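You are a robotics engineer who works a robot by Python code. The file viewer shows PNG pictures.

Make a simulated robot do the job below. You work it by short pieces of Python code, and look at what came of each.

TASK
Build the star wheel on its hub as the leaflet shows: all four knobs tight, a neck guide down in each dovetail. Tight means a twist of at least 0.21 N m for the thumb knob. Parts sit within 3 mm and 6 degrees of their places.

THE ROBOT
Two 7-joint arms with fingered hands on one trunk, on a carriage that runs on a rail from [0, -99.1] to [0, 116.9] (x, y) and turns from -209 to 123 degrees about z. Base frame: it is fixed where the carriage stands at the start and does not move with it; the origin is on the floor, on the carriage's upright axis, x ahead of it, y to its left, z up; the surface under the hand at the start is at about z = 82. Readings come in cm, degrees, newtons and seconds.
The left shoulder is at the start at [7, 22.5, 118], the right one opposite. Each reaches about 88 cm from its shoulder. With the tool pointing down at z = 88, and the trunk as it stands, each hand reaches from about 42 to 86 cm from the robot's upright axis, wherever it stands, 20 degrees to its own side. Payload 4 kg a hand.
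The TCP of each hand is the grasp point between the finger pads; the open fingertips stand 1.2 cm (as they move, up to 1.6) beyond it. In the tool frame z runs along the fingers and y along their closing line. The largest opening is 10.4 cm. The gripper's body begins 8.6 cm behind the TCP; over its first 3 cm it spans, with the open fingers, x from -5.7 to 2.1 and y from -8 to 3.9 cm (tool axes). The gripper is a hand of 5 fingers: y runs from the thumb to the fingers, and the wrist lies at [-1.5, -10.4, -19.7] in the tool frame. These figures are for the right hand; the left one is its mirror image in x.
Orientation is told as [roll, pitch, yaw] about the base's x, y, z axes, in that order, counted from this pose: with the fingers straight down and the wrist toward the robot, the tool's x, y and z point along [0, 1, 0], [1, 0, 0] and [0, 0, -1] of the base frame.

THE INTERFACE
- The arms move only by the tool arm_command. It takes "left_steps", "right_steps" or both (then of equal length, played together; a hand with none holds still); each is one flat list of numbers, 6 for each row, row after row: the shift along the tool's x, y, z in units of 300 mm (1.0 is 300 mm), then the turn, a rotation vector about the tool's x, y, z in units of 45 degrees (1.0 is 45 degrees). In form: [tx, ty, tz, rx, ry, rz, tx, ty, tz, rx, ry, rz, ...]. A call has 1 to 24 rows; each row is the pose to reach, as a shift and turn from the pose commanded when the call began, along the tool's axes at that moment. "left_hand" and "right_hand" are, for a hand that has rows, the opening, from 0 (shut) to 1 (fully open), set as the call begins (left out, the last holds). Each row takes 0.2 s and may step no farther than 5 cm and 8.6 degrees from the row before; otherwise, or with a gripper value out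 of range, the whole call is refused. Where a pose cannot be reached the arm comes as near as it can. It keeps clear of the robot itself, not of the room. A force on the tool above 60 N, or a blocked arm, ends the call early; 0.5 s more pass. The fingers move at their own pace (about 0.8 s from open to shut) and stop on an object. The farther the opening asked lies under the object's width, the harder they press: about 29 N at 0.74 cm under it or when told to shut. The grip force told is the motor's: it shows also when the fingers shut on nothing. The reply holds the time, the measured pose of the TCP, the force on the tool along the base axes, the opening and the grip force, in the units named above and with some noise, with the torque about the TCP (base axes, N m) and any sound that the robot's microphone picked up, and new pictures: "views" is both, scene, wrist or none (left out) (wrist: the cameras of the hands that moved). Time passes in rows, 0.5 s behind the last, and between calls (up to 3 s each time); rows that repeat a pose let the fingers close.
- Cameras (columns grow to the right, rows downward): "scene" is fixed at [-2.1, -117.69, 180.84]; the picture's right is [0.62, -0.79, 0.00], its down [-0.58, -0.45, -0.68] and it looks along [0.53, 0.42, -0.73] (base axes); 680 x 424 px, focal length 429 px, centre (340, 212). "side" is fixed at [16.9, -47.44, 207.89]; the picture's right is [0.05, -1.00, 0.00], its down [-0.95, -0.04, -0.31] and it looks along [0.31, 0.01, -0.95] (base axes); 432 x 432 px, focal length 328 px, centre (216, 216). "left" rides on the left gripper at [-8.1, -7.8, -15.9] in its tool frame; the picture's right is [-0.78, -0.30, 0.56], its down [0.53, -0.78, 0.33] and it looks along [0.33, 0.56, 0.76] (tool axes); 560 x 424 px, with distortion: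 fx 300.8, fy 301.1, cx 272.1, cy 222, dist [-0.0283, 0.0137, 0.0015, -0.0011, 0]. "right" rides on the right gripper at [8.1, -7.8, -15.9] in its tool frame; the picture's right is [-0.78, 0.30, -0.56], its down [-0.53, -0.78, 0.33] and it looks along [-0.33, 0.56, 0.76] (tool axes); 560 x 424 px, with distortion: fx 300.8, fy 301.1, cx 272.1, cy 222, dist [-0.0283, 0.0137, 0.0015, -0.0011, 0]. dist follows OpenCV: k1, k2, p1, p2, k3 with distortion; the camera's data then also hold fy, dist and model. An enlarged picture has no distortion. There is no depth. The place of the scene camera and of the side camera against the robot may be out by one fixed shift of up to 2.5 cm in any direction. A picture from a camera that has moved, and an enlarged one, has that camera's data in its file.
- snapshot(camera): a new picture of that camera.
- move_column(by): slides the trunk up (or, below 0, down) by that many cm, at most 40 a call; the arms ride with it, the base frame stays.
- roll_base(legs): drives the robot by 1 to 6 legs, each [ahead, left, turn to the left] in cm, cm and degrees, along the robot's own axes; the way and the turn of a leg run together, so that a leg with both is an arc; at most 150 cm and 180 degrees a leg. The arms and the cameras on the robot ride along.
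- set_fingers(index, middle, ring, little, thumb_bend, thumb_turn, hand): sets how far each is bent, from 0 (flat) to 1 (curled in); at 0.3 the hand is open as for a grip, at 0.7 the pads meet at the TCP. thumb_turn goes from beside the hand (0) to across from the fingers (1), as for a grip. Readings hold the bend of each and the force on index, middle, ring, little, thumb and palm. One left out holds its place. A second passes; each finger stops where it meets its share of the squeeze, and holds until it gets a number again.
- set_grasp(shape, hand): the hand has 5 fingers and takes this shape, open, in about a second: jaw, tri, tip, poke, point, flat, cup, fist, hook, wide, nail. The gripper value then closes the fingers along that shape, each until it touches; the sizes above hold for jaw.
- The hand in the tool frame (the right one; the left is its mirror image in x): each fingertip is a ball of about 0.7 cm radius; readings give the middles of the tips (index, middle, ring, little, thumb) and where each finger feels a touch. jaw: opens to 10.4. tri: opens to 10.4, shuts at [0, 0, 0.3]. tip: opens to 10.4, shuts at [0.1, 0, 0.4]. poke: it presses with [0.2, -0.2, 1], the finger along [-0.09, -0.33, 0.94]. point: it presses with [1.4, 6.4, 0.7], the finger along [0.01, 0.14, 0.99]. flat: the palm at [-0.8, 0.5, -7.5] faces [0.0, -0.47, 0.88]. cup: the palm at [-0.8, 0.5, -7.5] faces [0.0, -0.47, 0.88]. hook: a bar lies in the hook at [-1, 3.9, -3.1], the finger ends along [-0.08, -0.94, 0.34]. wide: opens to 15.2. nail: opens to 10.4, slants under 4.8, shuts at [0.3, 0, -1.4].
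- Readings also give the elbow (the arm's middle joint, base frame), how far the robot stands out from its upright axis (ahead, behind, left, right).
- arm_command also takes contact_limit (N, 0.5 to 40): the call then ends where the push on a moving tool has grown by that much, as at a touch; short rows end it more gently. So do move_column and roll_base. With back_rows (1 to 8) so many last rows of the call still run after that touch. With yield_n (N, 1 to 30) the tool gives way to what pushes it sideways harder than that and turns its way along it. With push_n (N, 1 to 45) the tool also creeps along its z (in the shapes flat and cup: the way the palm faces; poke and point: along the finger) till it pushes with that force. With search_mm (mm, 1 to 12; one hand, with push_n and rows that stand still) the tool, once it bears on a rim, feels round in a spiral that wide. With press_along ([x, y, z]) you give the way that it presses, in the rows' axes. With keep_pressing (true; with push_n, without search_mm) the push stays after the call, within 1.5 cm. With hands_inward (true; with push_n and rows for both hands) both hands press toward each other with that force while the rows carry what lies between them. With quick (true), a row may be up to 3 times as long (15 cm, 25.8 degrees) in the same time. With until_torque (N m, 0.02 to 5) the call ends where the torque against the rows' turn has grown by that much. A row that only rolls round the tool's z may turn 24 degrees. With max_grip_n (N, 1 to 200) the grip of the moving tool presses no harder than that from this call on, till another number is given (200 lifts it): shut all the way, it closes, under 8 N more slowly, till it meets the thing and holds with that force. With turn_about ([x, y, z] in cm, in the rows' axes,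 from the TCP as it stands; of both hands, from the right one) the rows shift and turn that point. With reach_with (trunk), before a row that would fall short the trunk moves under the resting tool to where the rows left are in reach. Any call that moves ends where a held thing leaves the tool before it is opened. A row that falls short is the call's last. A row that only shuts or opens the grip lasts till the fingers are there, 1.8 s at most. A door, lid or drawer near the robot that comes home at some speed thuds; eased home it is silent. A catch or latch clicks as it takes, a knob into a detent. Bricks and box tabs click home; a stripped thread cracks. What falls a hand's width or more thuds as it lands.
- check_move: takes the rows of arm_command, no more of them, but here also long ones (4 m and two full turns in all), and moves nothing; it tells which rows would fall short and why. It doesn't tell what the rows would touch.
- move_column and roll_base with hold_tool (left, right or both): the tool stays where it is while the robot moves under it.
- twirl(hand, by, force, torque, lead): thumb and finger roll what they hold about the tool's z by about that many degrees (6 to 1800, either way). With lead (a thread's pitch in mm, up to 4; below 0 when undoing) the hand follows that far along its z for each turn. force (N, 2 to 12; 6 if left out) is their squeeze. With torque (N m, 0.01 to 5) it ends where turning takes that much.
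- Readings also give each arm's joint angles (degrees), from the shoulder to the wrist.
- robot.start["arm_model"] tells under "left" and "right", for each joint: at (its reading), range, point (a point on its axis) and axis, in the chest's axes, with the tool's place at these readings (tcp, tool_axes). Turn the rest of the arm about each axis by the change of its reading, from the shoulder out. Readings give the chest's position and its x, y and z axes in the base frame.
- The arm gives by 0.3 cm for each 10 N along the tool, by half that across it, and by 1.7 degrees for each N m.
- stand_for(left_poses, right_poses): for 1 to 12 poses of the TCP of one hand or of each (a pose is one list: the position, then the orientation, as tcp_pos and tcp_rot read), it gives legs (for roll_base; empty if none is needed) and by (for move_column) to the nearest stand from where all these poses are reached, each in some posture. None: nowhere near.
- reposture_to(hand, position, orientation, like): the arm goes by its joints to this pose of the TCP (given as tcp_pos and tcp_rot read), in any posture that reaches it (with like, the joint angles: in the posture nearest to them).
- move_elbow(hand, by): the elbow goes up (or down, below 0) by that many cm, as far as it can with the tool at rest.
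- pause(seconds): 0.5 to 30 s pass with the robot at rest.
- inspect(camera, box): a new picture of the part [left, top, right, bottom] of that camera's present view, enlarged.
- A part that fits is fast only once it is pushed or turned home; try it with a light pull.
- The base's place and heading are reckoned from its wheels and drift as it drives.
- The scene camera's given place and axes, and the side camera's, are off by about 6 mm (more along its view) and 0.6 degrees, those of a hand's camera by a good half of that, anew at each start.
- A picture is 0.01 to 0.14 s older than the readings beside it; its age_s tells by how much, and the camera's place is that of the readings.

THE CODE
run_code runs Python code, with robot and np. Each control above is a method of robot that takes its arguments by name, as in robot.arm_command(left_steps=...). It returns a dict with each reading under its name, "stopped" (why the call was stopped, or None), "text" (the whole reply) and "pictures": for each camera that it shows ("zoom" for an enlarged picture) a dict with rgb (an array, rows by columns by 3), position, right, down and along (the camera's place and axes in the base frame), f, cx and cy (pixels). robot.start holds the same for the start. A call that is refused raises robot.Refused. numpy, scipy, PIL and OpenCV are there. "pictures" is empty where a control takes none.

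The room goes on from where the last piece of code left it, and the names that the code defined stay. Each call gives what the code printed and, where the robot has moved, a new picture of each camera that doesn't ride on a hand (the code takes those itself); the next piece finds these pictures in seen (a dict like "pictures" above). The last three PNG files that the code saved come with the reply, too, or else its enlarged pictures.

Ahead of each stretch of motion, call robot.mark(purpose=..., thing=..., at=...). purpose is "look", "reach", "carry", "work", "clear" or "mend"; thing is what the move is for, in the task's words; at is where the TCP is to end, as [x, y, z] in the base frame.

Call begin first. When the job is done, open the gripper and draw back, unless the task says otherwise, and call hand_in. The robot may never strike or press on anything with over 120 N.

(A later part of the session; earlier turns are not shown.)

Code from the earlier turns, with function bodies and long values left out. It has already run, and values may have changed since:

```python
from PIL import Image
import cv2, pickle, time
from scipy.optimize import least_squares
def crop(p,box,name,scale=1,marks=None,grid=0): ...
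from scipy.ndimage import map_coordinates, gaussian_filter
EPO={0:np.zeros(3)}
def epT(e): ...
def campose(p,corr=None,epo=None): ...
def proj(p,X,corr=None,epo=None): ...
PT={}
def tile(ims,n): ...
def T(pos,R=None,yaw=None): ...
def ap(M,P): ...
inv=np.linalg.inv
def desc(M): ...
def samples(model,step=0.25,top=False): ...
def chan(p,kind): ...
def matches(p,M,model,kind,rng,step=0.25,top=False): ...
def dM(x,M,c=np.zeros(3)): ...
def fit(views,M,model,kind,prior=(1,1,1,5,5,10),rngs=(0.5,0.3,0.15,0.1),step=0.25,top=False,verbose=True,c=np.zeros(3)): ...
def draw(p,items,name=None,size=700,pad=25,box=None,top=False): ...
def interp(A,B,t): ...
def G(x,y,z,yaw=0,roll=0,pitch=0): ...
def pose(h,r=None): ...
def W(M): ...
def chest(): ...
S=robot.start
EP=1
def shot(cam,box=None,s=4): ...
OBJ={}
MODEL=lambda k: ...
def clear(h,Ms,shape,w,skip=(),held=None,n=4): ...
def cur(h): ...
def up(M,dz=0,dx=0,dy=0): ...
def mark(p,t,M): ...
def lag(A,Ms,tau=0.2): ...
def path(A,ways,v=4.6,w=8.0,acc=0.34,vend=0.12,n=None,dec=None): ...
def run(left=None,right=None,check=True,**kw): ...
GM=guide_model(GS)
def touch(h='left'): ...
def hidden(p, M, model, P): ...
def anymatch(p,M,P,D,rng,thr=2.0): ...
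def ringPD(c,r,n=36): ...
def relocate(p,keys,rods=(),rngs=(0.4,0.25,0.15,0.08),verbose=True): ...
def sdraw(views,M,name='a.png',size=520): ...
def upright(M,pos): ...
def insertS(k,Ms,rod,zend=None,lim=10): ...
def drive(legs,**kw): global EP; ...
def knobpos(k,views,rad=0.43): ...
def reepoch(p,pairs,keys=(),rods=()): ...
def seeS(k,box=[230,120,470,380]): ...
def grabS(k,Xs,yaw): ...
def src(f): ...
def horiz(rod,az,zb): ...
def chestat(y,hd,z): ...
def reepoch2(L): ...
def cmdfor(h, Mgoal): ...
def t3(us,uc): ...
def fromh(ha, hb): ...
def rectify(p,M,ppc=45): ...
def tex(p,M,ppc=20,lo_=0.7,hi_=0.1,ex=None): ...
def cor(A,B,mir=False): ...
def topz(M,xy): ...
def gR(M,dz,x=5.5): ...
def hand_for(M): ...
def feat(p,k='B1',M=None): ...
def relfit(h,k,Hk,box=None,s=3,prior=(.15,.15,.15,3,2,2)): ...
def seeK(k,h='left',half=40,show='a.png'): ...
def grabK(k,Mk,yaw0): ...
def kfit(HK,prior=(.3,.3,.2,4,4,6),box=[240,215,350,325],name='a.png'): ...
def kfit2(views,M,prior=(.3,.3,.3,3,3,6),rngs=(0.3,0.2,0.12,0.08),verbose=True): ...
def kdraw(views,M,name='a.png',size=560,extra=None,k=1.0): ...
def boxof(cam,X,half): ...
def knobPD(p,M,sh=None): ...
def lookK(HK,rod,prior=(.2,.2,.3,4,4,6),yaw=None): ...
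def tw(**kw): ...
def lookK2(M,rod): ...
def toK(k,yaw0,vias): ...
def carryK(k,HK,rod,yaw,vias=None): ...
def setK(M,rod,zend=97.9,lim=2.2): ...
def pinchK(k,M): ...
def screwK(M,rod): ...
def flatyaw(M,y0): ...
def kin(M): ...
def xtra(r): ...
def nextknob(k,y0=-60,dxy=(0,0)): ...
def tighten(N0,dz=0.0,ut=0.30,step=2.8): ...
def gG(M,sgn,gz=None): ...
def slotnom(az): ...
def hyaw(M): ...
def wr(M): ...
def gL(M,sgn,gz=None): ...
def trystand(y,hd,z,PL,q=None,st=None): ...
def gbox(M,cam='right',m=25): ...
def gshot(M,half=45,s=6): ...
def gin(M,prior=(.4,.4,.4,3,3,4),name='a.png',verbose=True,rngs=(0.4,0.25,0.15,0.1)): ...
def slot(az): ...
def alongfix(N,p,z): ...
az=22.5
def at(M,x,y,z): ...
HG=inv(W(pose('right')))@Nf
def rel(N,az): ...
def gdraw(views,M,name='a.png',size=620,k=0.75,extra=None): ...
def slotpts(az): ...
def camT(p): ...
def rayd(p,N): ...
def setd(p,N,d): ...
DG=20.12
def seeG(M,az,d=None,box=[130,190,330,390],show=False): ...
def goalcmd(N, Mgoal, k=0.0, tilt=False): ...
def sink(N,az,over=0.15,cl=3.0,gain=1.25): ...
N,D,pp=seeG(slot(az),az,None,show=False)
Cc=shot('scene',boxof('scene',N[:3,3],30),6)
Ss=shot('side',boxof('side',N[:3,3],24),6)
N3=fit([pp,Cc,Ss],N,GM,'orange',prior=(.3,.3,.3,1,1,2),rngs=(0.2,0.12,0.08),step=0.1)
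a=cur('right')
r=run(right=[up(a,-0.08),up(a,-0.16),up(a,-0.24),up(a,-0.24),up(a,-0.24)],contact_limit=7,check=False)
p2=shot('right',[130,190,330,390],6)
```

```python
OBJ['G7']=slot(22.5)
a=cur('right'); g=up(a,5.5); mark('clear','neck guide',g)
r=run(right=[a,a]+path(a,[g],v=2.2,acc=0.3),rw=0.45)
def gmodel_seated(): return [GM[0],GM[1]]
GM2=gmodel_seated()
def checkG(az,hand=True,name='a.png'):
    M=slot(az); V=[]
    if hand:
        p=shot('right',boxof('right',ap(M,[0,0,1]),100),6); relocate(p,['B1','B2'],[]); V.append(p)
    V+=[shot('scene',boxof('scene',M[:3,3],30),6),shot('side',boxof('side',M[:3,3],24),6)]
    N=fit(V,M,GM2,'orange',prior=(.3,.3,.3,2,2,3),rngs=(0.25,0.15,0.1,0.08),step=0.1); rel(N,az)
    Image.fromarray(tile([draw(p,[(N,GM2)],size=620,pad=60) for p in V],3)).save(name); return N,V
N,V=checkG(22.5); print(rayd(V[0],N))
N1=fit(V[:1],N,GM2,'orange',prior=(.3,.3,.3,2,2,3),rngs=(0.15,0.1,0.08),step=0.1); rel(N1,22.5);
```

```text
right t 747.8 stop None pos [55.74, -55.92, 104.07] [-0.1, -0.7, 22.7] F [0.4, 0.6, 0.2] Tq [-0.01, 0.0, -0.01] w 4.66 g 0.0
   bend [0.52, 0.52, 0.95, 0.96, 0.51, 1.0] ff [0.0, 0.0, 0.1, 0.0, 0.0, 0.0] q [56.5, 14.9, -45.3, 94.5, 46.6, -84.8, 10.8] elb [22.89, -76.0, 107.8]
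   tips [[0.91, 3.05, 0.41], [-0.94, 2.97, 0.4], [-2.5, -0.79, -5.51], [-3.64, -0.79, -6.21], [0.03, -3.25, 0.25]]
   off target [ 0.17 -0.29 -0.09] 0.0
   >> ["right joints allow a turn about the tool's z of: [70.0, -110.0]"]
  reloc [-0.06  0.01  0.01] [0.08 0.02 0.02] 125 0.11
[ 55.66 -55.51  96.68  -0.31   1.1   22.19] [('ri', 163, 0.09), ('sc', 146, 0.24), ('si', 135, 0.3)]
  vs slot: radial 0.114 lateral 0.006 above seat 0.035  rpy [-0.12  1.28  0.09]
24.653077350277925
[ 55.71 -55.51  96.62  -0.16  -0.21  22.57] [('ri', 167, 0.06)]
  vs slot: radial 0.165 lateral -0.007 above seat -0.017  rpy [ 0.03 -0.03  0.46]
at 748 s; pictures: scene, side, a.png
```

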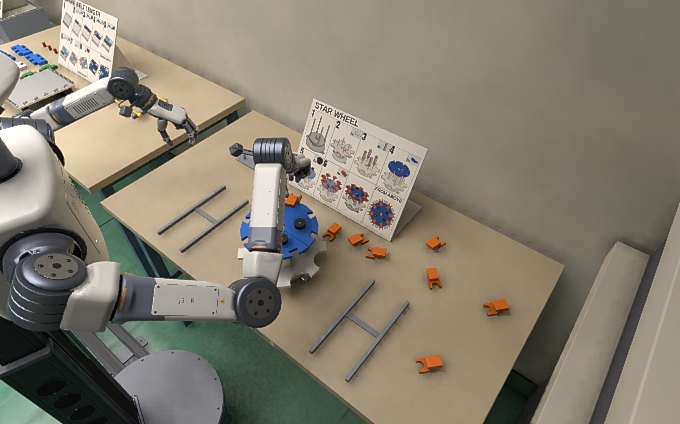

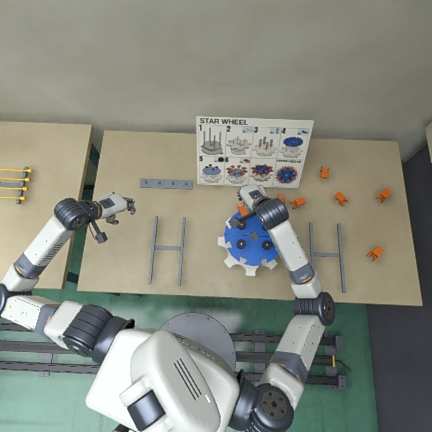

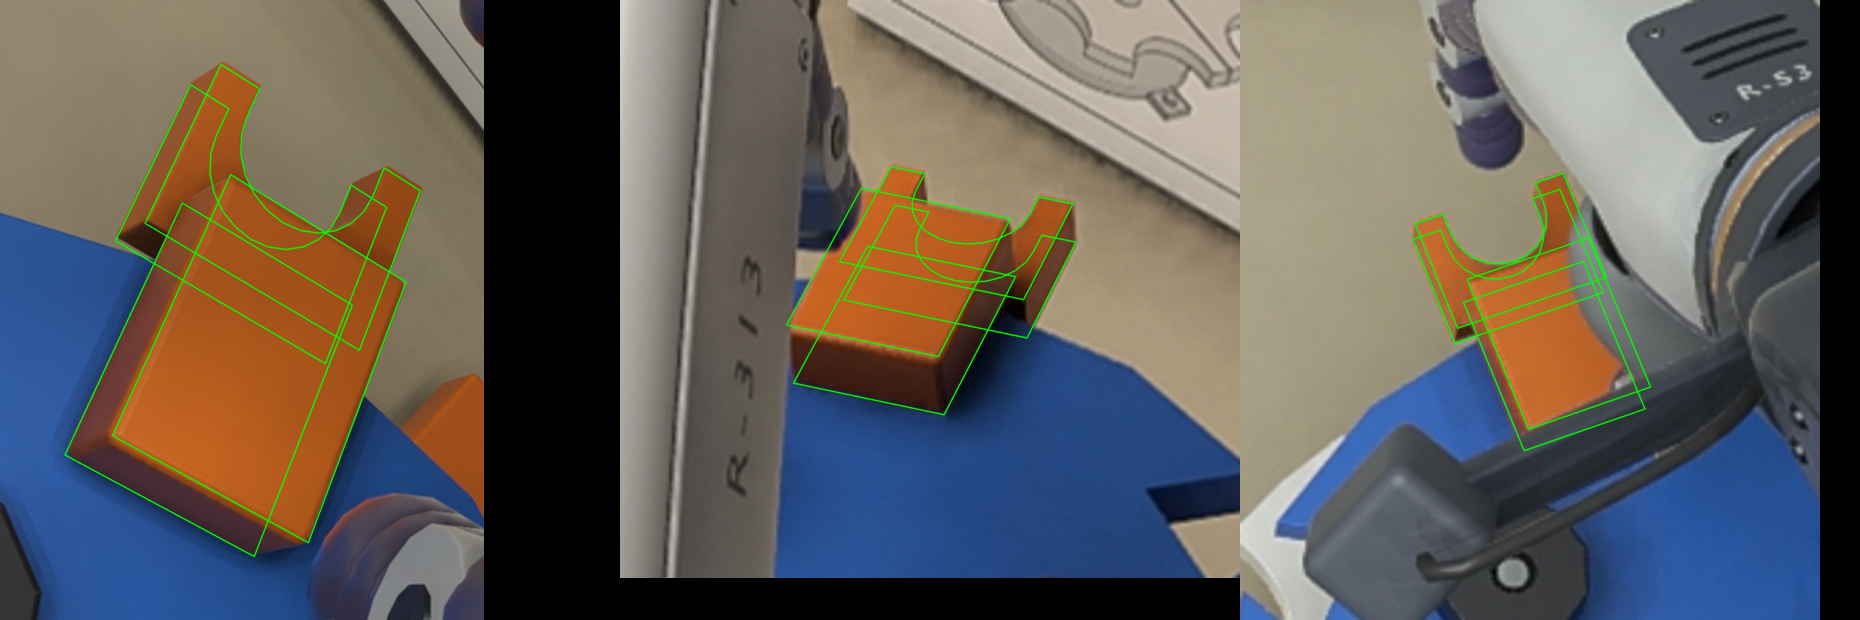

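```python
OBJ['G7']=N1.copy()
ch0=chest(); Hh=inv(ch0)@pose('right'); Hl_=inv(ch0)@pose('left')
ps=[chestat(-35.8-36.7*t,-20.3+39.3*t,ch0[2,3]) for t in np.linspace(0,1,9)]
print(clear('right',[c@Hh for c in ps],'tri',4.7,n=3),clear('left',[c@Hl_ for c in ps],'tri',4.7,n=2))
endp=ps[-1]@Hh; print(desc(endp),S['robot x, y, heading'])
mark('reach','neck guide',endp)
r=drive([[0.42,-36.7,39.3]])
```

```text
[(4.09, 'K3', 0, [-0.0, -3.0, 0.2]), (4.13, 'G7', 5, [-0.0, -3.0, 0.2]), (4.83, 'rodFL', 0, [-0.0, -3.0, 0.2])] [(17.48, 'rails', 7, [-0.7, 3.0, 0.4]), (18.83, 'table', 8, [1.0, 3.0, 0.4])]
[ 55.88 -52.73 104.07 179.3    0.1  152.16] [-0.08, -35.83, -20.3]
left t 750.5 stop None pos [26.15, -23.1, 102.02] [0.1, -0.1, -6.7] F [-0.2, -0.4, -0.9] Tq [-0.02, -0.01, 0.01] w 4.56 g 0.2
   bend [0.52, 0.53, 0.95, 0.96, 0.51, 1.0] ff [0.1, 0.0, 0.0, 0.0, 0.0, 0.0] q [-23.1, 62.0, 33.4, 128.3, 75.5, -74.2, -3.1] elb [-13.94, -20.4, 110.74]
   tips [[-0.94, 3.05, 0.38], [0.86, 2.96, 0.43], [2.51, -0.71, -5.49], [3.51, -0.79, -6.16], [-0.02, -3.12, 0.15]]
right t 750.5 stop None pos [56.01, -52.76, 104.11] [-0.1, -0.8, 61.4] F [0.7, -0.9, -1.2] Tq [0.01, 0.0, 0.0] w 4.66 g 0.2
   bend [0.52, 0.52, 0.95, 0.96, 0.51, 1.0] ff [0.0, 0.1, 0.0, 0.0, 0.1, 0.0] q [56.5, 14.9, -45.3, 94.4, 46.6, -84.8, 10.8] elb [43.0, -88.97, 107.79]
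   tips [[0.91, 3.05, 0.41], [-0.94, 2.97, 0.4], [-2.5, -0.79, -5.51], [-3.64, -0.79, -6.21], [0.03, -3.25, 0.25]]
None [-0.18, -71.7, 18.2] [-0.04, -71.77, 125.0] []
at 751 s; pictures: scene, side
```

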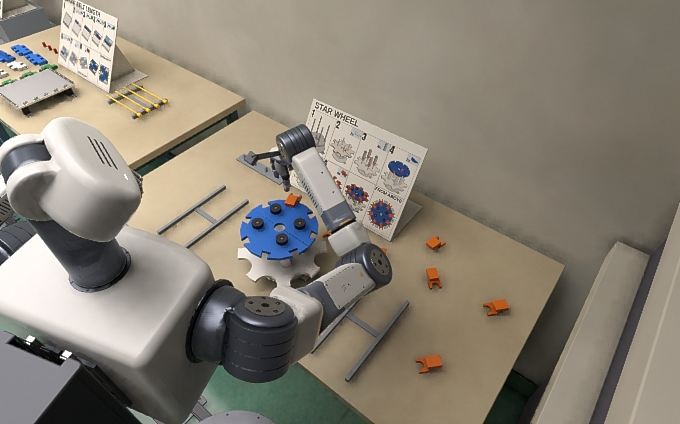

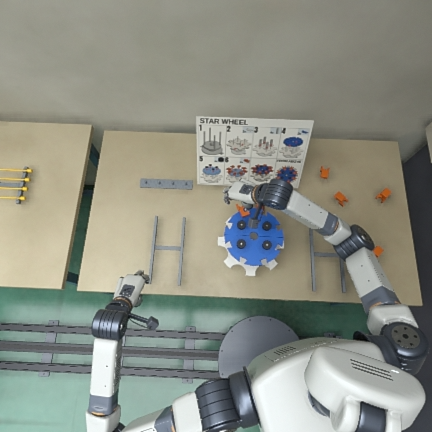

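```python
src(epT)
def reloc2(p,rngs=(0.4,0.25,0.15,0.08),verbose=True,sgr=0.15,sgt=0.2,show=None):
    Ps=[];Ds=[]
    for k in('B1','B2'):
        P,D=samples(MODEL(k),0.12); m=D[:,2]==0; P,D=P[m],D[m]
        v=~hidden(p,OBJ[k],MODEL(k),P); v&=~((P[:,0]<0.1)&(P[:,2]<-0.1)); v&=P[:,0]>0.1; Ps.append(ap(OBJ[k],P[v])); Ds.append(D[v]@OBJ[k][:3,:3].T)
    P=np.vstack(Ps); D=np.vstack(Ds); p['dp']=np.zeros(6); sg=np.r_[[np.radians(sgr)]*3,[sgt]*3]; x=np.zeros(6)
    bl=chan(p,'blue'); orr=chan(p,'orange'); smp=lambda c,Q:map_coordinates(c,[Q[:,1]-0.5,Q[:,0]-0.5],order=1)
    for rg in rngs:
        ppc=p['f']/np.linalg.norm(campose(p)[1]-P.mean(0)); i,q,n=anymatch(p,np.eye(4),P,D,max(2,rg*ppc))
        ok=(np.maximum(smp(bl,q+5*n),smp(bl,q-5*n))>0.6)
        for o in(-14,-5,5,14): ok&=smp(orr,q+o*n)<0.3
        i,q,n=i[ok],q[ok],n[ok]
        def res(x): p['dp']=x; return np.r_[((proj(p,P[i])-q)*n).sum(1)/max(0.5,0.02*ppc),x/sg*4]
        s=least_squares(res,x,loss='cauchy',f_scale=1+rg*8,x_scale=sg); x=s.x; p['dp']=x
    if verbose: print('  reloc',np.degrees(x[:3]).round(2),x[3:].round(2),len(i),round(float(np.median(np.abs(s.fun[:-6])))*max(0.5,0.02*ppc)/ppc*10,2))
    if show:
        a=p['rgb'].copy()
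        for uv,col in((proj(p,P[i]),(255,0,0)),(q,(255,255,255))):
            for m in uv: cv2.circle(a,(int((m[0]-0.5)*8),int((m[1]-0.5)*8)),12,col,-1,cv2.LINE_AA,3)
        k=min(1,1400/max(a.shape)); Image.fromarray(cv2.resize(a,None,fx=k,fy=k,interpolation=cv2.INTER_AREA)).save(show)
    return x
Hq=shot('right',[20,140,340,424],5); x=reloc2(Hq,rngs=(0.9,0.6,0.4,0.25,0.15,0.08),sgr=0.4,sgt=0.6,show='a.png')
```

```text
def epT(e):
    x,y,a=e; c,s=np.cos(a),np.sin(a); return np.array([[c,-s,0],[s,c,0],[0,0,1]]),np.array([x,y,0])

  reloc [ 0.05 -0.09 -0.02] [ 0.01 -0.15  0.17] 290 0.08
at 751 s; pictures: a.png
```

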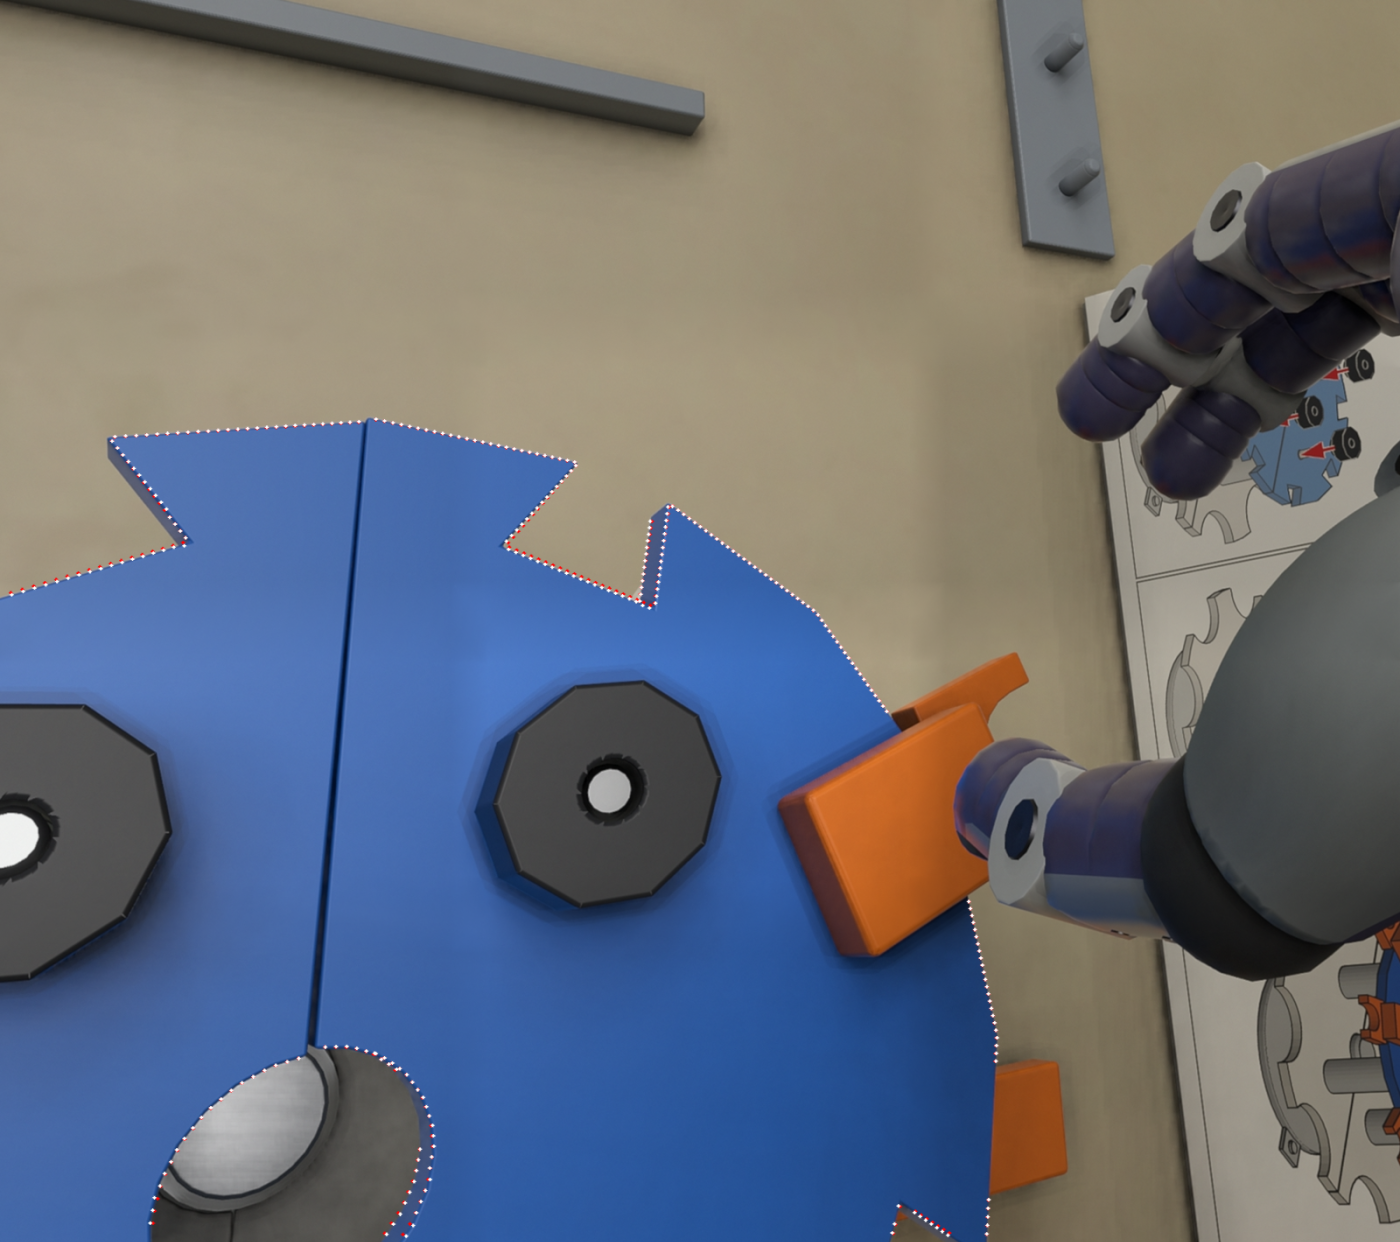

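```python
EPO[EP]=EPO[EP]+np.array([0.0,-0.15,0])
def grasp(M,s): return gL(M,np.sign(s)) if abs(s)==2 else gG(M,s)
def gohover(k,s,via,pre=0,w=4.3,v=4.2,dry=False,thr=0.8,wv=7.5):
    a=cur('right'); hov=up(grasp(OBJ[k],s),3.4)
    ways=[(at(interp(a,hov,t),*xyz),b) for t,xyz,b in via]+[hov]
    Ms=[a]*pre+path(a,ways,v=v,w=wv,acc=0.3,dec=0.2)+[hov]
    c=clear('right',lag(a,Ms)[(2*pre+5 if pre else 0):],'tri',w,n=4); print(len(Ms),c)
    if dry or c[0][0]<thr: print('not run'); print([desc(M)[[0,1,2,5]].round(1).tolist() for M in Ms]); return None
    mark('reach','neck guide',hov); r=run(right=Ms,rw=(w-0.1)/10.4)
    p=gshot(OBJ[k],half=56); N=fit([p],OBJ[k],GM,'orange',prior=(.5,.5,.4,.1,.1,4),rngs=(0.6,0.4,0.25,0.15,0.1),step=0.1)
    print('  vs map',(N[:3,3]-OBJ[k][:3,3]).round(2)); draw(p,[(N,GM)],'a.png',size=640,pad=90); return N
N=gohover('G0',-1,[(0.6,(64.5,-61,103),5.0)])
```

```text
11 [(2.5, 'G0', 25, [-1.0, 2.8, 0.4]), (3.53, 'G1', 25, [-0.0, -2.8, 0.2]), (3.99, 'G7', 3, [-0.0, -2.8, 0.2]), (4.31, 'W1', 25, [0.7, 2.9, -1.5])]
right t 753.0 stop None pos [65.32, -63.16, 87.45] [0.3, 0.0, 89.4] F [-0.2, -0.9, 0.4] Tq [0.01, 0.0, -0.01] w 4.28 g 0.1
   bend [0.54, 0.54, 0.95, 0.96, 0.53, 1.0] ff [0.0, 0.0, 0.0, 0.1, 0.0, 0.1] q [50.1, 20.5, -40.3, 61.8, 71.0, -72.4, -52.6] elb [41.54, -92.94, 105.31]
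   tips [[0.9, 2.75, 0.4], [-0.87, 2.83, 0.37], [-2.56, -0.64, -5.58], [-3.59, -0.82, -6.13], [0.03, -2.95, 0.32]]
   off target [-0.01  0.02 -0.15] 0.39
   >> ["right joints allow a turn about the tool's z of: [180.0, -40.0]"]
[ 64.91 -63.46  82.12  -0.1    0.04 179.5 ] [('ri', 192, 0.06)]
  vs map [-0.08 -0.19 -0.06]
at 753 s; pictures: scene, side, a.png
```

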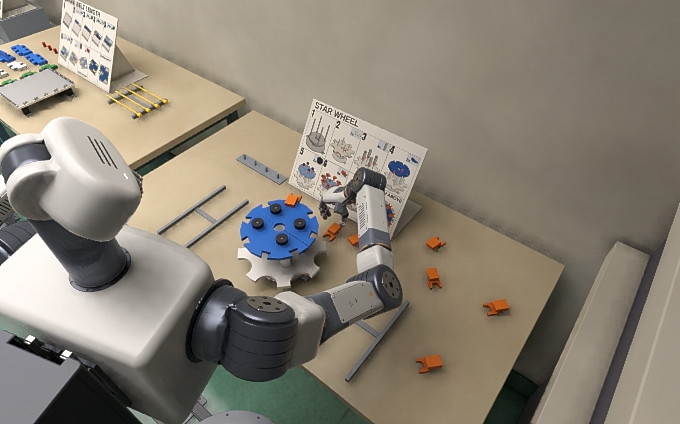

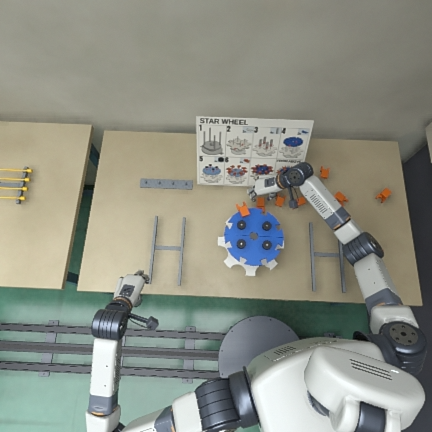

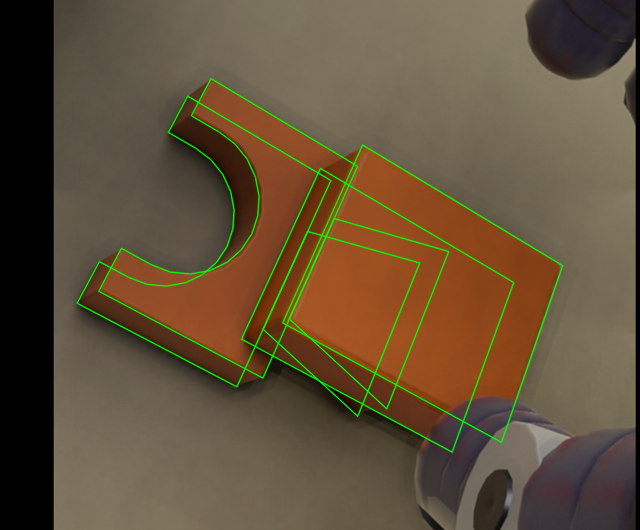

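```python
def pickG(k,s,N,grip=15):
    global HG,PT,NT
    N=T(N[:3,3],yaw=desc(N)[5]); dz=82.14-N[2,3]; N=up(N,0.5*dz)
    a=cur('right'); g=cmdfor('right',grasp(N,s)); mark('reach','neck guide',g)
    r=run(right=path(a,[g],v=1.6,acc=0.4,dec=0.2)+[g],quiet=True); print('  at',S['right_tcp_pos'],S['right_tcp_rot'],S['right_contact_force'],r['stopped'])
    N2,H,p=gin(N,prior=(.4,.4,.3,.1,.1,4),name=None); want=inv(grasp(np.eye(4),s))[:3,3]; e=H[:3,3]-want; print('  err',e.round(2))
    if r['stopped'] or abs(e[0])>0.45 or abs(e[1])>0.45 or not -0.3<e[2]<0.35: print('NOT CLOSING'); return None
    a=cur('right'); r=run(right=[a]*5,rw=0.0,max_grip_n=grip,check=False); touch('right')
    N3,H,PT=gin(N2,prior=(.4,.4,.3,.3,.3,4)); NT=N3; print('  free d %.2f'%rayd(PT,N3),' table d %.2f'%rayd(PT,alongfix(N3,PT,82.14)))
    HG=inv(W(pose('right')))@T(N3[:3,3],yaw=desc(N3)[5]); return N3
N3=pickG('G0',-1,N)
```

```text
>> ["right joints allow a turn about the tool's z of: [170.0, -30.0]"]
  at [65.14, -63.35, 84.29] [0.2, 0.0, 89.4] [0.3, 0.5, -0.3] None
[ 64.93 -63.5   82.02  -0.11  -0.04 179.69] [('ri', 202, 0.08)]
  in tool [ 0.12 -0.06  2.27]
  err [-0.13 -0.06  0.25]
right t 756.4 stop None pos [65.14, -63.36, 84.31] [0.2, 0.0, 89.4] F [-0.1, 0.3, 0.2] Tq [0.01, -0.04, 0.02] w 2.46 g 15.3
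   bend [0.62, 0.62, 1.0, 1.0, 0.59, 1.0] ff [6.3, 6.9, 0.1, 0.0, 13.2, 0.0] q [48.2, 19.4, -40.3, 58.3, 70.8, -69.5, -56.1] elb [40.78, -92.73, 104.4]
   tips [[0.91, 1.69, 0.33], [-0.82, 1.68, 0.42], [-2.54, -0.77, -6.26], [-3.64, -0.71, -6.84], [0.09, -2.05, 0.19]]
   off target [-0.07  0.01  0.07] 0.17
   >> ["right joints allow a turn about the tool's z of: [170.0, -30.0]"]
   ['right_touch: [[0.85, 1.26, 0.31], [-0.85, 1.19, 0.43], -, -, [0.11, -1.49, 0.16]]']
[ 64.9  -63.65  82.1    0.58   0.32 178.7 ] [('ri', 176, 0.08)]
  in tool [ 0.15 -0.19  2.21]
  free d 19.75  table d 19.70
at 756 s; pictures: scene, side, a.png
```

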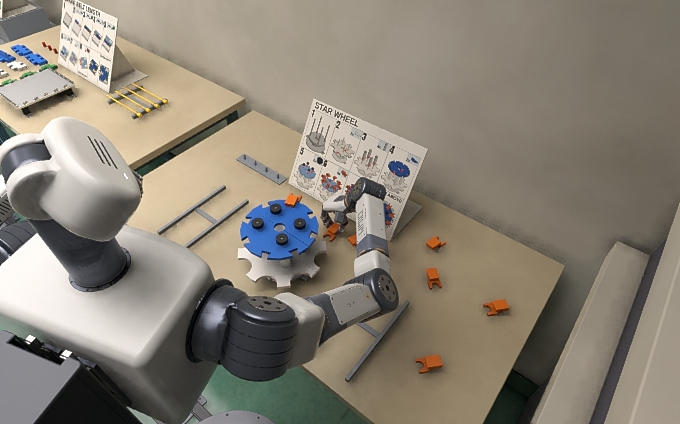

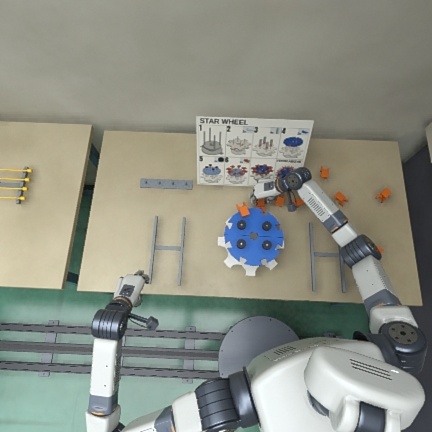

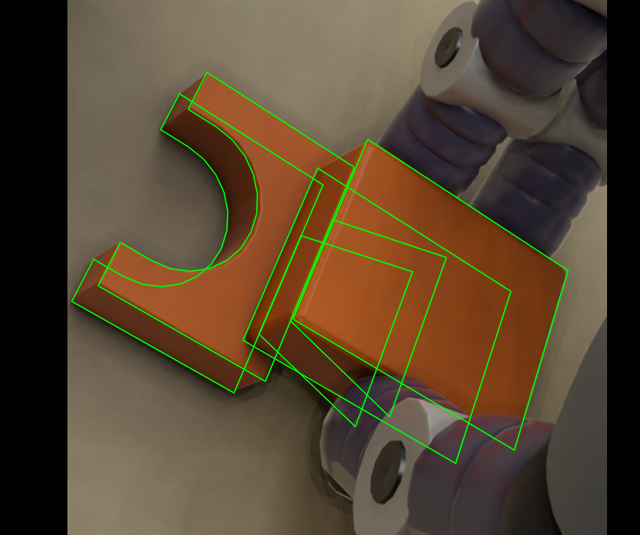

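```python
R0=9.22
def carryG(k,az,via,lift=4,v=4.0,wv=7,thr=0.45,dry=False,hov=0.6):
    a=cur('right'); tgt=up(slot(az),0.911+hov)@inv(HG); tgt=G(*tgt[:3,3],hyaw(tgt))
    ways=[(up(a,lift),min(lift*0.45,3.0))]+[(at(interp(a,tgt,t),*xyz),b) for t,xyz,b in via]+[(up(tgt,2.6),1.5),tgt]
    Ms=path(a,ways,v=v,w=wv,acc=0.25,dec=0.14)+[tgt]
    c=clear('right',lag(a,Ms)[6:],'tri',3.0,held=(k,HG),n=5); print(len(Ms),c)
    if dry or c[0][0]<thr: print('not run'); print([desc(M)[[0,1,2,5]].round(1).tolist() for M in Ms]); return None
    mark('carry','neck guide',tgt); r=run(right=Ms); touch('right')
    return seeG(W(pose('right'))@HG,az,multi=True)
def seeG(M,az,d=None,box=[110,150,370,400],multi=False,show=True):
    p=shot('right',box,6); reloc2(p)
    N=fit([p],M,GM,'orange',prior=(.3,.3,.3,.3,.3,2),rngs=(0.4,0.3,0.2,0.12,0.08),step=0.1); d0=rayd(p,N); V=[p]
    print('  free d %.2f'%d0); D=rel(N,az)
    if multi:
        V+=[shot('scene',boxof('scene',N[:3,3],30),6),shot('side',boxof('side',N[:3,3],24),6)]
        N3=fit(V,N,GM,'orange',prior=(.3,.3,.3,.3,.3,2),rngs=(0.2,0.12,0.08),step=0.1); print('  3-view d %.2f'%rayd(p,N3)); rel(N3,az)
    if d: N=setd(p,N,d); D=rel(N,az)
    if show: gdraw(V,N,size=620 if multi else 800,k=0.75,extra=slotpts(az))
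    return N,D,p
az=-157.5
out=carryG('G0',az,[(0.15,(65,-63.5,103.2),6.0)],lift=10)
```

```text
17 [(0.63, 'B1', 31, [1.0, -1.1, 2.2]), (1.21, 'K2', 11, [3.9, 1.2, 2.2]), (1.24, 'K1', 20, [-0.4, -1.0, 2.2]), (1.58, 'rodFR', 12, [3.3, 0.9, 2.2]), (1.58, 'rodNR', 19, [-0.4, -1.0, 2.2])]
right t 760.0 stop None pos [38.6, -62.2, 100.17] [-0.4, 0.3, 112.7] F [0.7, 0.8, -1.0] Tq [-0.01, -0.03, -0.01] w 2.46 g 15.2
   bend [0.62, 0.62, 1.0, 1.0, 0.59, 1.0] ff [6.3, 6.8, 0.0, 0.0, 13.0, 0.0] q [43.0, 28.7, -43.9, 120.1, 76.0, -89.1, -24.4] elb [38.81, -98.34, 103.97]
   tips [[0.91, 1.69, 0.33], [-0.82, 1.68, 0.42], [-2.5, -0.49, -6.51], [-3.76, -0.61, -7.02], [0.09, -2.05, 0.19]]
   off target [ 0.03  0.01 -0.19] 0.58
   >> ["right joints allow a turn about the tool's z of: [80.0, -170.0]"]
   ['right_touch: [[0.96, 1.28, 0.22], [-0.8, 1.36, 0.44], -, -, [0.15, -1.52, 0.18]]']
  reloc [ 0.5  -0.04 -0.03] [-0.05 -0.46  0.22] 125 0.15
[  38.41  -62.93   98.26    0.08    1.36 -158.04] [('ri', 169, 0.07)]
  free d 19.81
  vs slot: radial 0.160 lateral 0.383 above seat 1.615  rpy [-0.05  1.29  0.25]
[  38.41  -62.93   98.27    0.03    1.58 -158.12] [('ri', 170, 0.07), ('sc', 4, 0.8), ('si', 7, 0.44)]
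  3-view d 19.80
  vs slot: radial 0.160 lateral 0.385 above seat 1.621  rpy [-0.1   1.51  0.18]
at 760 s; pictures: scene, side, a.png
```

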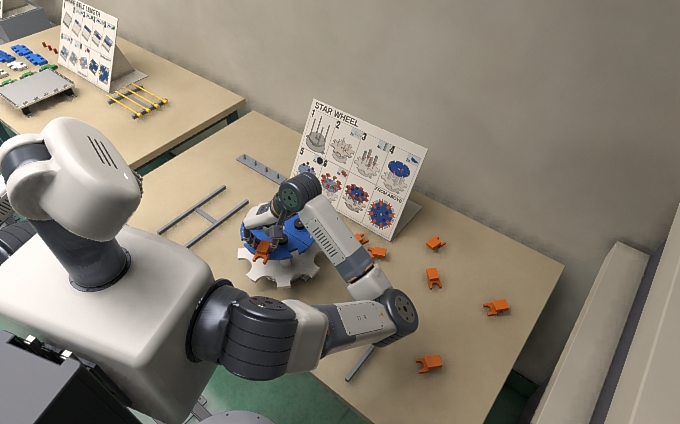

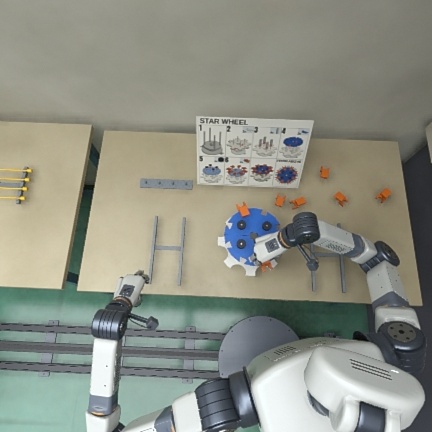

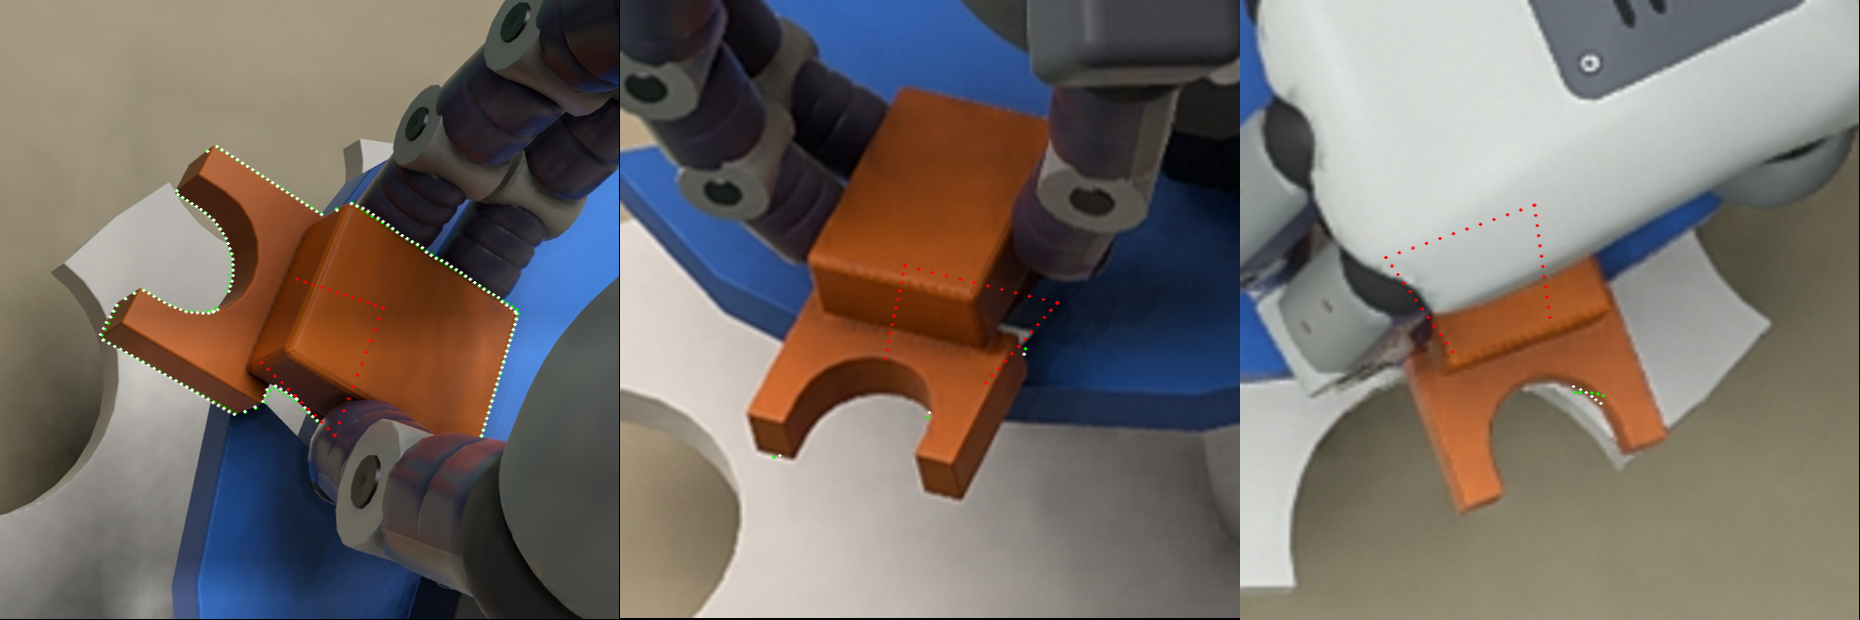

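```python
N,D,pp=out
Mg=W(pose('right'))@HG
Cc=shot('scene',boxof('scene',Mg[:3,3],30),6); Ss=shot('side',boxof('side',Mg[:3,3],24),6)
N2=fit([Cc,Ss],Mg,GM,'orange',prior=(.3,.3,.3,1,1,2),rngs=(0.5,0.3,0.2,0.12,0.08),step=0.1); rel(N2,az)
gdraw([Cc,Ss],N2,name='b.png',extra=slotpts(az))
Hq=shot('right',[110,120,470,424],4); x=reloc2(Hq,rngs=(0.25,0.15,0.08),show='a.png')
N1=fit([Hq],Mg,GM,'orange',prior=(.3,.3,.3,1,1,2),rngs=(0.4,0.3,0.2,0.12,0.08),step=0.1); rel(N1,az);
```

```text
[  38.53  -62.35   98.13    1.44    0.66 -157.74] [('sc', 184, 0.21), ('si', 143, 0.28)]
  vs slot: radial -0.162 lateral -0.105 above seat 1.490  rpy [1.3  0.58 0.56]
  reloc [ 2.42 -1.92  0.2 ] [-0.54 -0.79 -0.9 ] 166 0.19
[  38.46  -62.62   97.63   -1.36    4.41 -157.86] [('ri', 175, 0.1)]
  vs slot: radial -0.004 lateral 0.116 above seat 0.991  rpy [-1.49  4.34  0.43]
at 760 s; pictures: b.png, a.png
```

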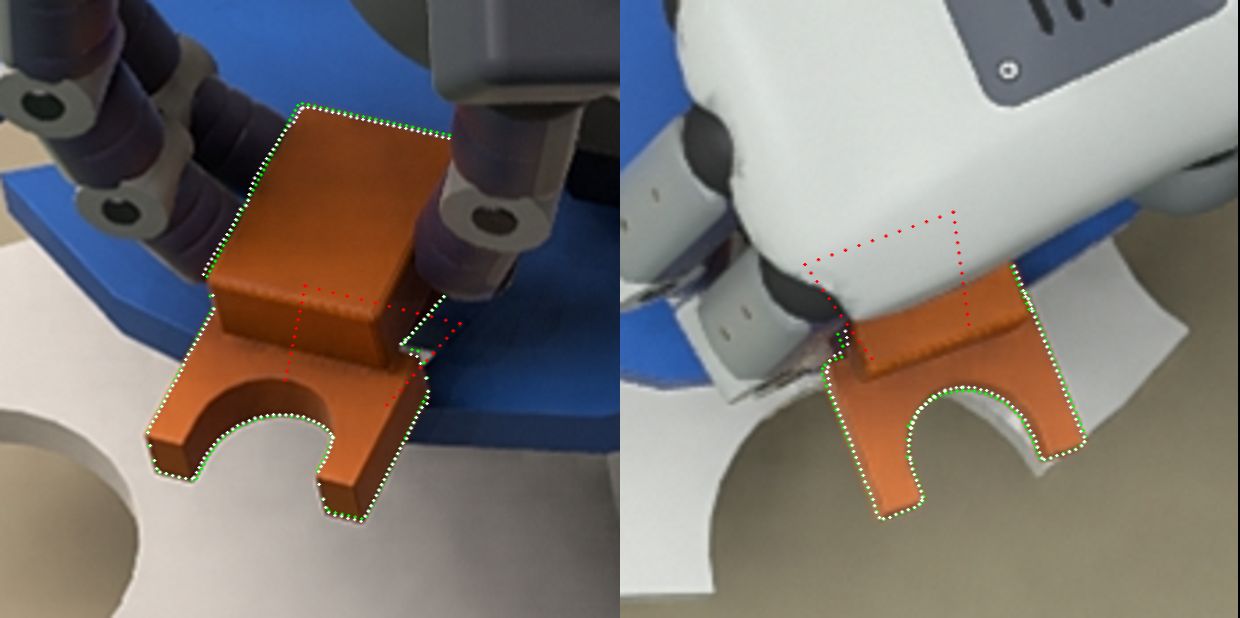

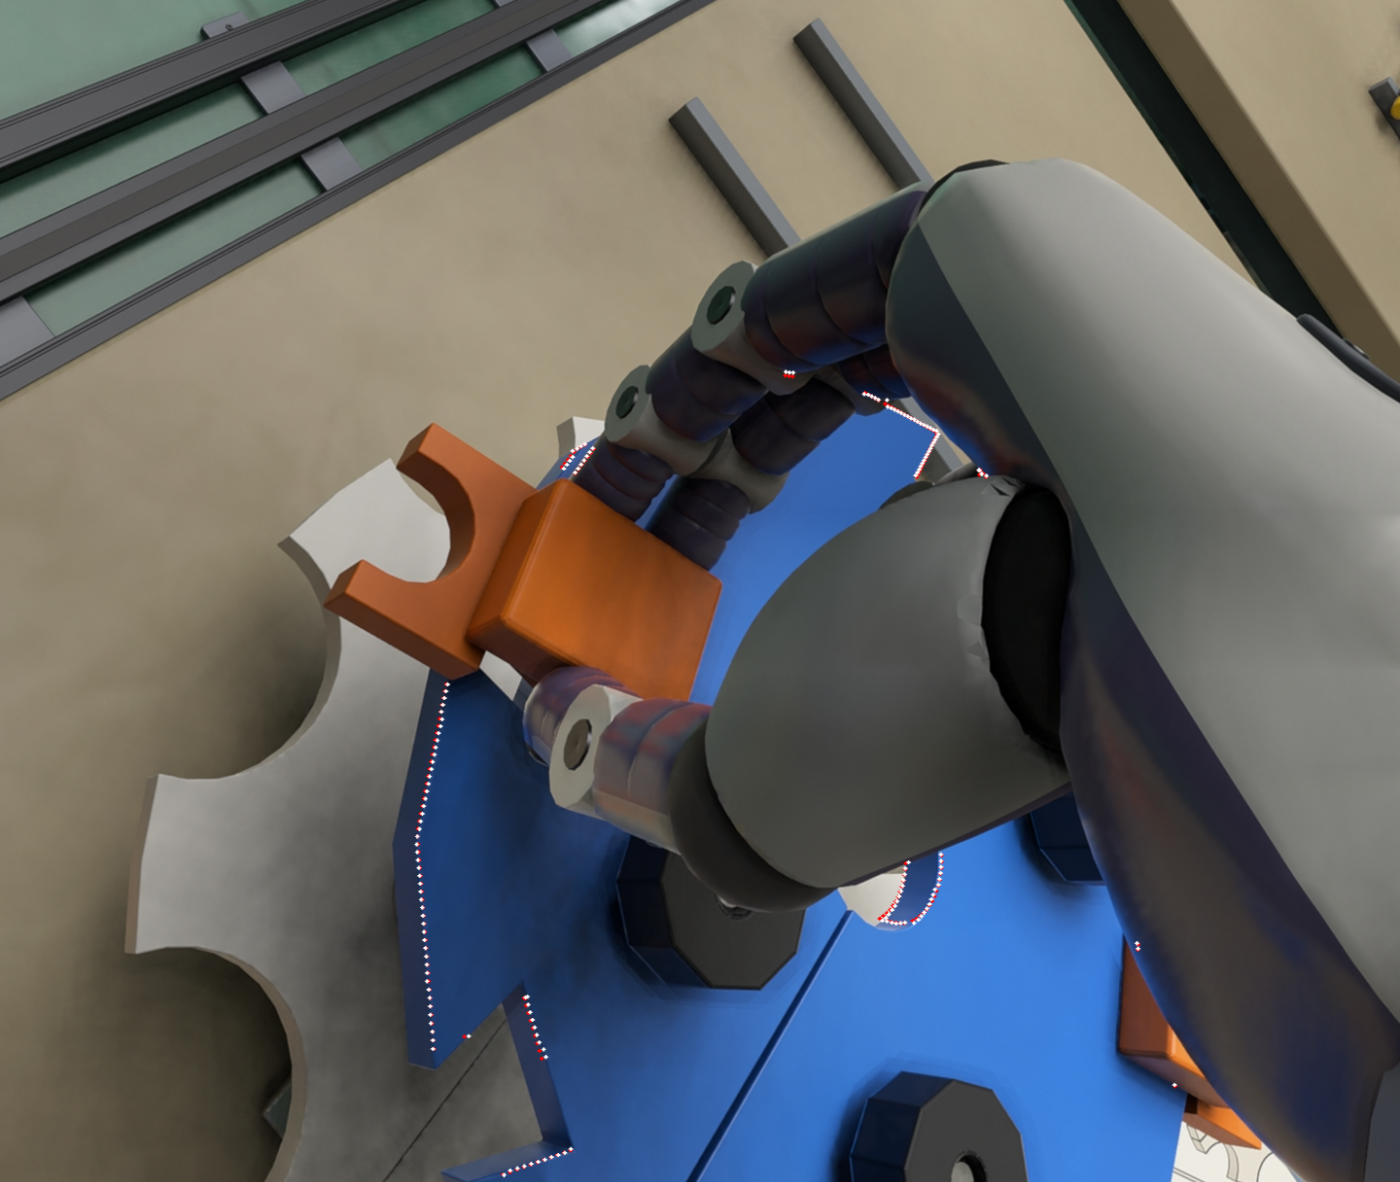

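```python
def plateedges(p):
    Ps=[];Ds=[]
    for k in('B1','B2'):
        P,D=samples(MODEL(k),0.12); m=D[:,2]==0; P,D=P[m],D[m]
        v=~hidden(p,OBJ[k],MODEL(k),P); v&=P[:,0]>0.1; Ps.append(ap(OBJ[k],P[v])); Ds.append(D[v]@OBJ[k][:3,:3].T)
    return np.vstack(Ps),np.vstack(Ds)
def platematch(p,P,D,rg):
    bl=chan(p,'blue'); orr=chan(p,'orange'); smp=lambda c,Q:map_coordinates(c,[Q[:,1]-0.5,Q[:,0]-0.5],order=1)
    ppc=p['f']/np.linalg.norm(campose(p)[1]-P.mean(0)); i,q,n=anymatch(p,np.eye(4),P,D,max(2,rg*ppc),1.2)
    ok=(np.maximum(smp(bl,q+5*n),smp(bl,q-5*n))>0.45)
    for o in(-14,-5,5,14): ok&=smp(orr,q+o*n)<0.3
    return i[ok],q[ok],n[ok],ppc
def cau(r,c): return np.sign(r)*c*np.sqrt(np.log1p((r/c)**2))
def joint(Hp,fixed,M,model=None,rngs=(0.3,0.2,0.12,0.08,0.06),tilt=0.5,init=True,wf=1.0,verbose=True):
    model=model or GM; M0=M.copy(); PG,_=samples(model,0.1); Hp['dp']=np.zeros(6); xg=np.zeros(6); xc=np.zeros(6)
    if init:
        N=fit([Hp],M,model,'orange',prior=(.5,.5,.5,.3,.3,2),rngs=(0.6,0.4,0.25,0.15,0.1),step=0.1,verbose=False); xc[3:]=ap(M,[1,0,1.2])-ap(N,[1,0,1.2]); Hp['dp']=xc.copy()
    P,D=plateedges(Hp); sgc=np.r_[[np.radians(0.15)]*3,[0.3]*3]; sgg=np.r_[.3,.3,.3,np.radians([tilt,tilt,2])]
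    for rg in rngs:
        i,q,n,ppc0=platematch(Hp,P,D,rg); ms=[]
        for p in [Hp]+fixed:
            ppc=p['f']/np.linalg.norm(campose(p)[1]-M[:3,3]); ms.append((p,ppc,*matches(p,M,model,'orange',max(2.5,rg*ppc),0.1)))
        c=1+rg*6
        def res(x):
            Hp['dp']=x[6:]; N=dM(x[:6],M0,np.zeros(3))
            o=[cau(((proj(Hp,P[i])-q)*n).sum(1)/(0.015*ppc0),c)*0.35]
            o+=[cau(((proj(p,ap(N,PG[j]))-qq)*nn).sum(1)/((0.015 if p is Hp else 0.03)*ppc),c)*(0.35 if p is Hp else 0.3*wf) for p,ppc,j,qq,nn in ms if len(j)]
            return np.concatenate(o+[x[:6]/sgg,x[6:]/sgc])
        s=least_squares(res,np.r_[xg,xc],x_scale=np.r_[sgg,sgc]); xg,xc=s.x[:6],s.x[6:]; res(s.x); M=dM(xg,M0,np.zeros(3))
    if verbose:
        print('  cam',np.degrees(xc[:3]).round(2),xc[3:].round(2),'plate',len(i),round(float(np.median(np.abs(((proj(Hp,P[i])-q)*n).sum(1))))/ppc0*10,2),[(p['cam'][:2],len(j),round(float(np.median(np.abs(((proj(p,ap(M,PG[j]))-qq)*nn).sum(1))))/ppc*10,2)) for p,ppc,j,qq,nn in ms if len(j)],'d %.2f'%rayd(Hp,M))
    Hp['pm']=(P[i],q); return M
def jdraw(Hp,fixed,M,az,name='a.png',model=None):
    a=Hp['rgb'].copy(); P,q=Hp['pm']
    for uv,col in((q,(255,255,255)),(proj(Hp,P),(255,0,0))):
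        for m in uv: cv2.circle(a,(int((m[0]-0.5)*8),int((m[1]-0.5)*8)),14,col,-1,cv2.LINE_AA,3)
    for poly,z0,z1 in (model or GM):
        for z in(z0,z1): cv2.polylines(a,[((proj(Hp,ap(M,np.c_[poly,np.full(len(poly),z)]))-0.5)*8).astype(np.int32)],True,(0,255,0),1,cv2.LINE_AA,3)
    k=1000/a.shape[0]; a=cv2.resize(a,None,fx=k,fy=k,interpolation=cv2.INTER_AREA)
    if fixed:
        b=tile([draw(p,[(M,model or GM)],size=500,pad=40) for p in fixed],1); o=np.zeros((1000,a.shape[1]+500,3),np.uint8); o[:a.shape[0],:a.shape[1]]=a[:1000]; o[:b.shape[0],a.shape[1]:a.shape[1]+b.shape[1]]=b[:1000,:500]; a=o
    Image.fromarray(a).save(name)
Hq=shot('right',[150,170,440,424],5)
NJ=joint(Hq,[Cc,Ss],N2); rel(NJ,az); jdraw(Hq,[Cc,Ss],NJ,az)
NH=joint(Hq,[],NJ); rel(NH,az);
```

```text
cam [-0.16  0.1  -0.06] [0.09 0.3  0.23] plate 288 0.11 [('ri', 167, np.float64(0.11)), ('sc', 185, np.float64(0.21)), ('si', 141, np.float64(0.28))] d 19.85
  vs slot: radial -0.151 lateral -0.106 above seat 1.469  rpy [0.95 0.56 0.46]
  cam [-0.09  0.01 -0.03] [0.07 0.28 0.18] plate 288 0.11 [('ri', 167, np.float64(0.09))] d 19.84
  vs slot: radial -0.148 lateral -0.108 above seat 1.446  rpy [0.69 0.65 0.47]
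at 760 s; pictures: a.png
```

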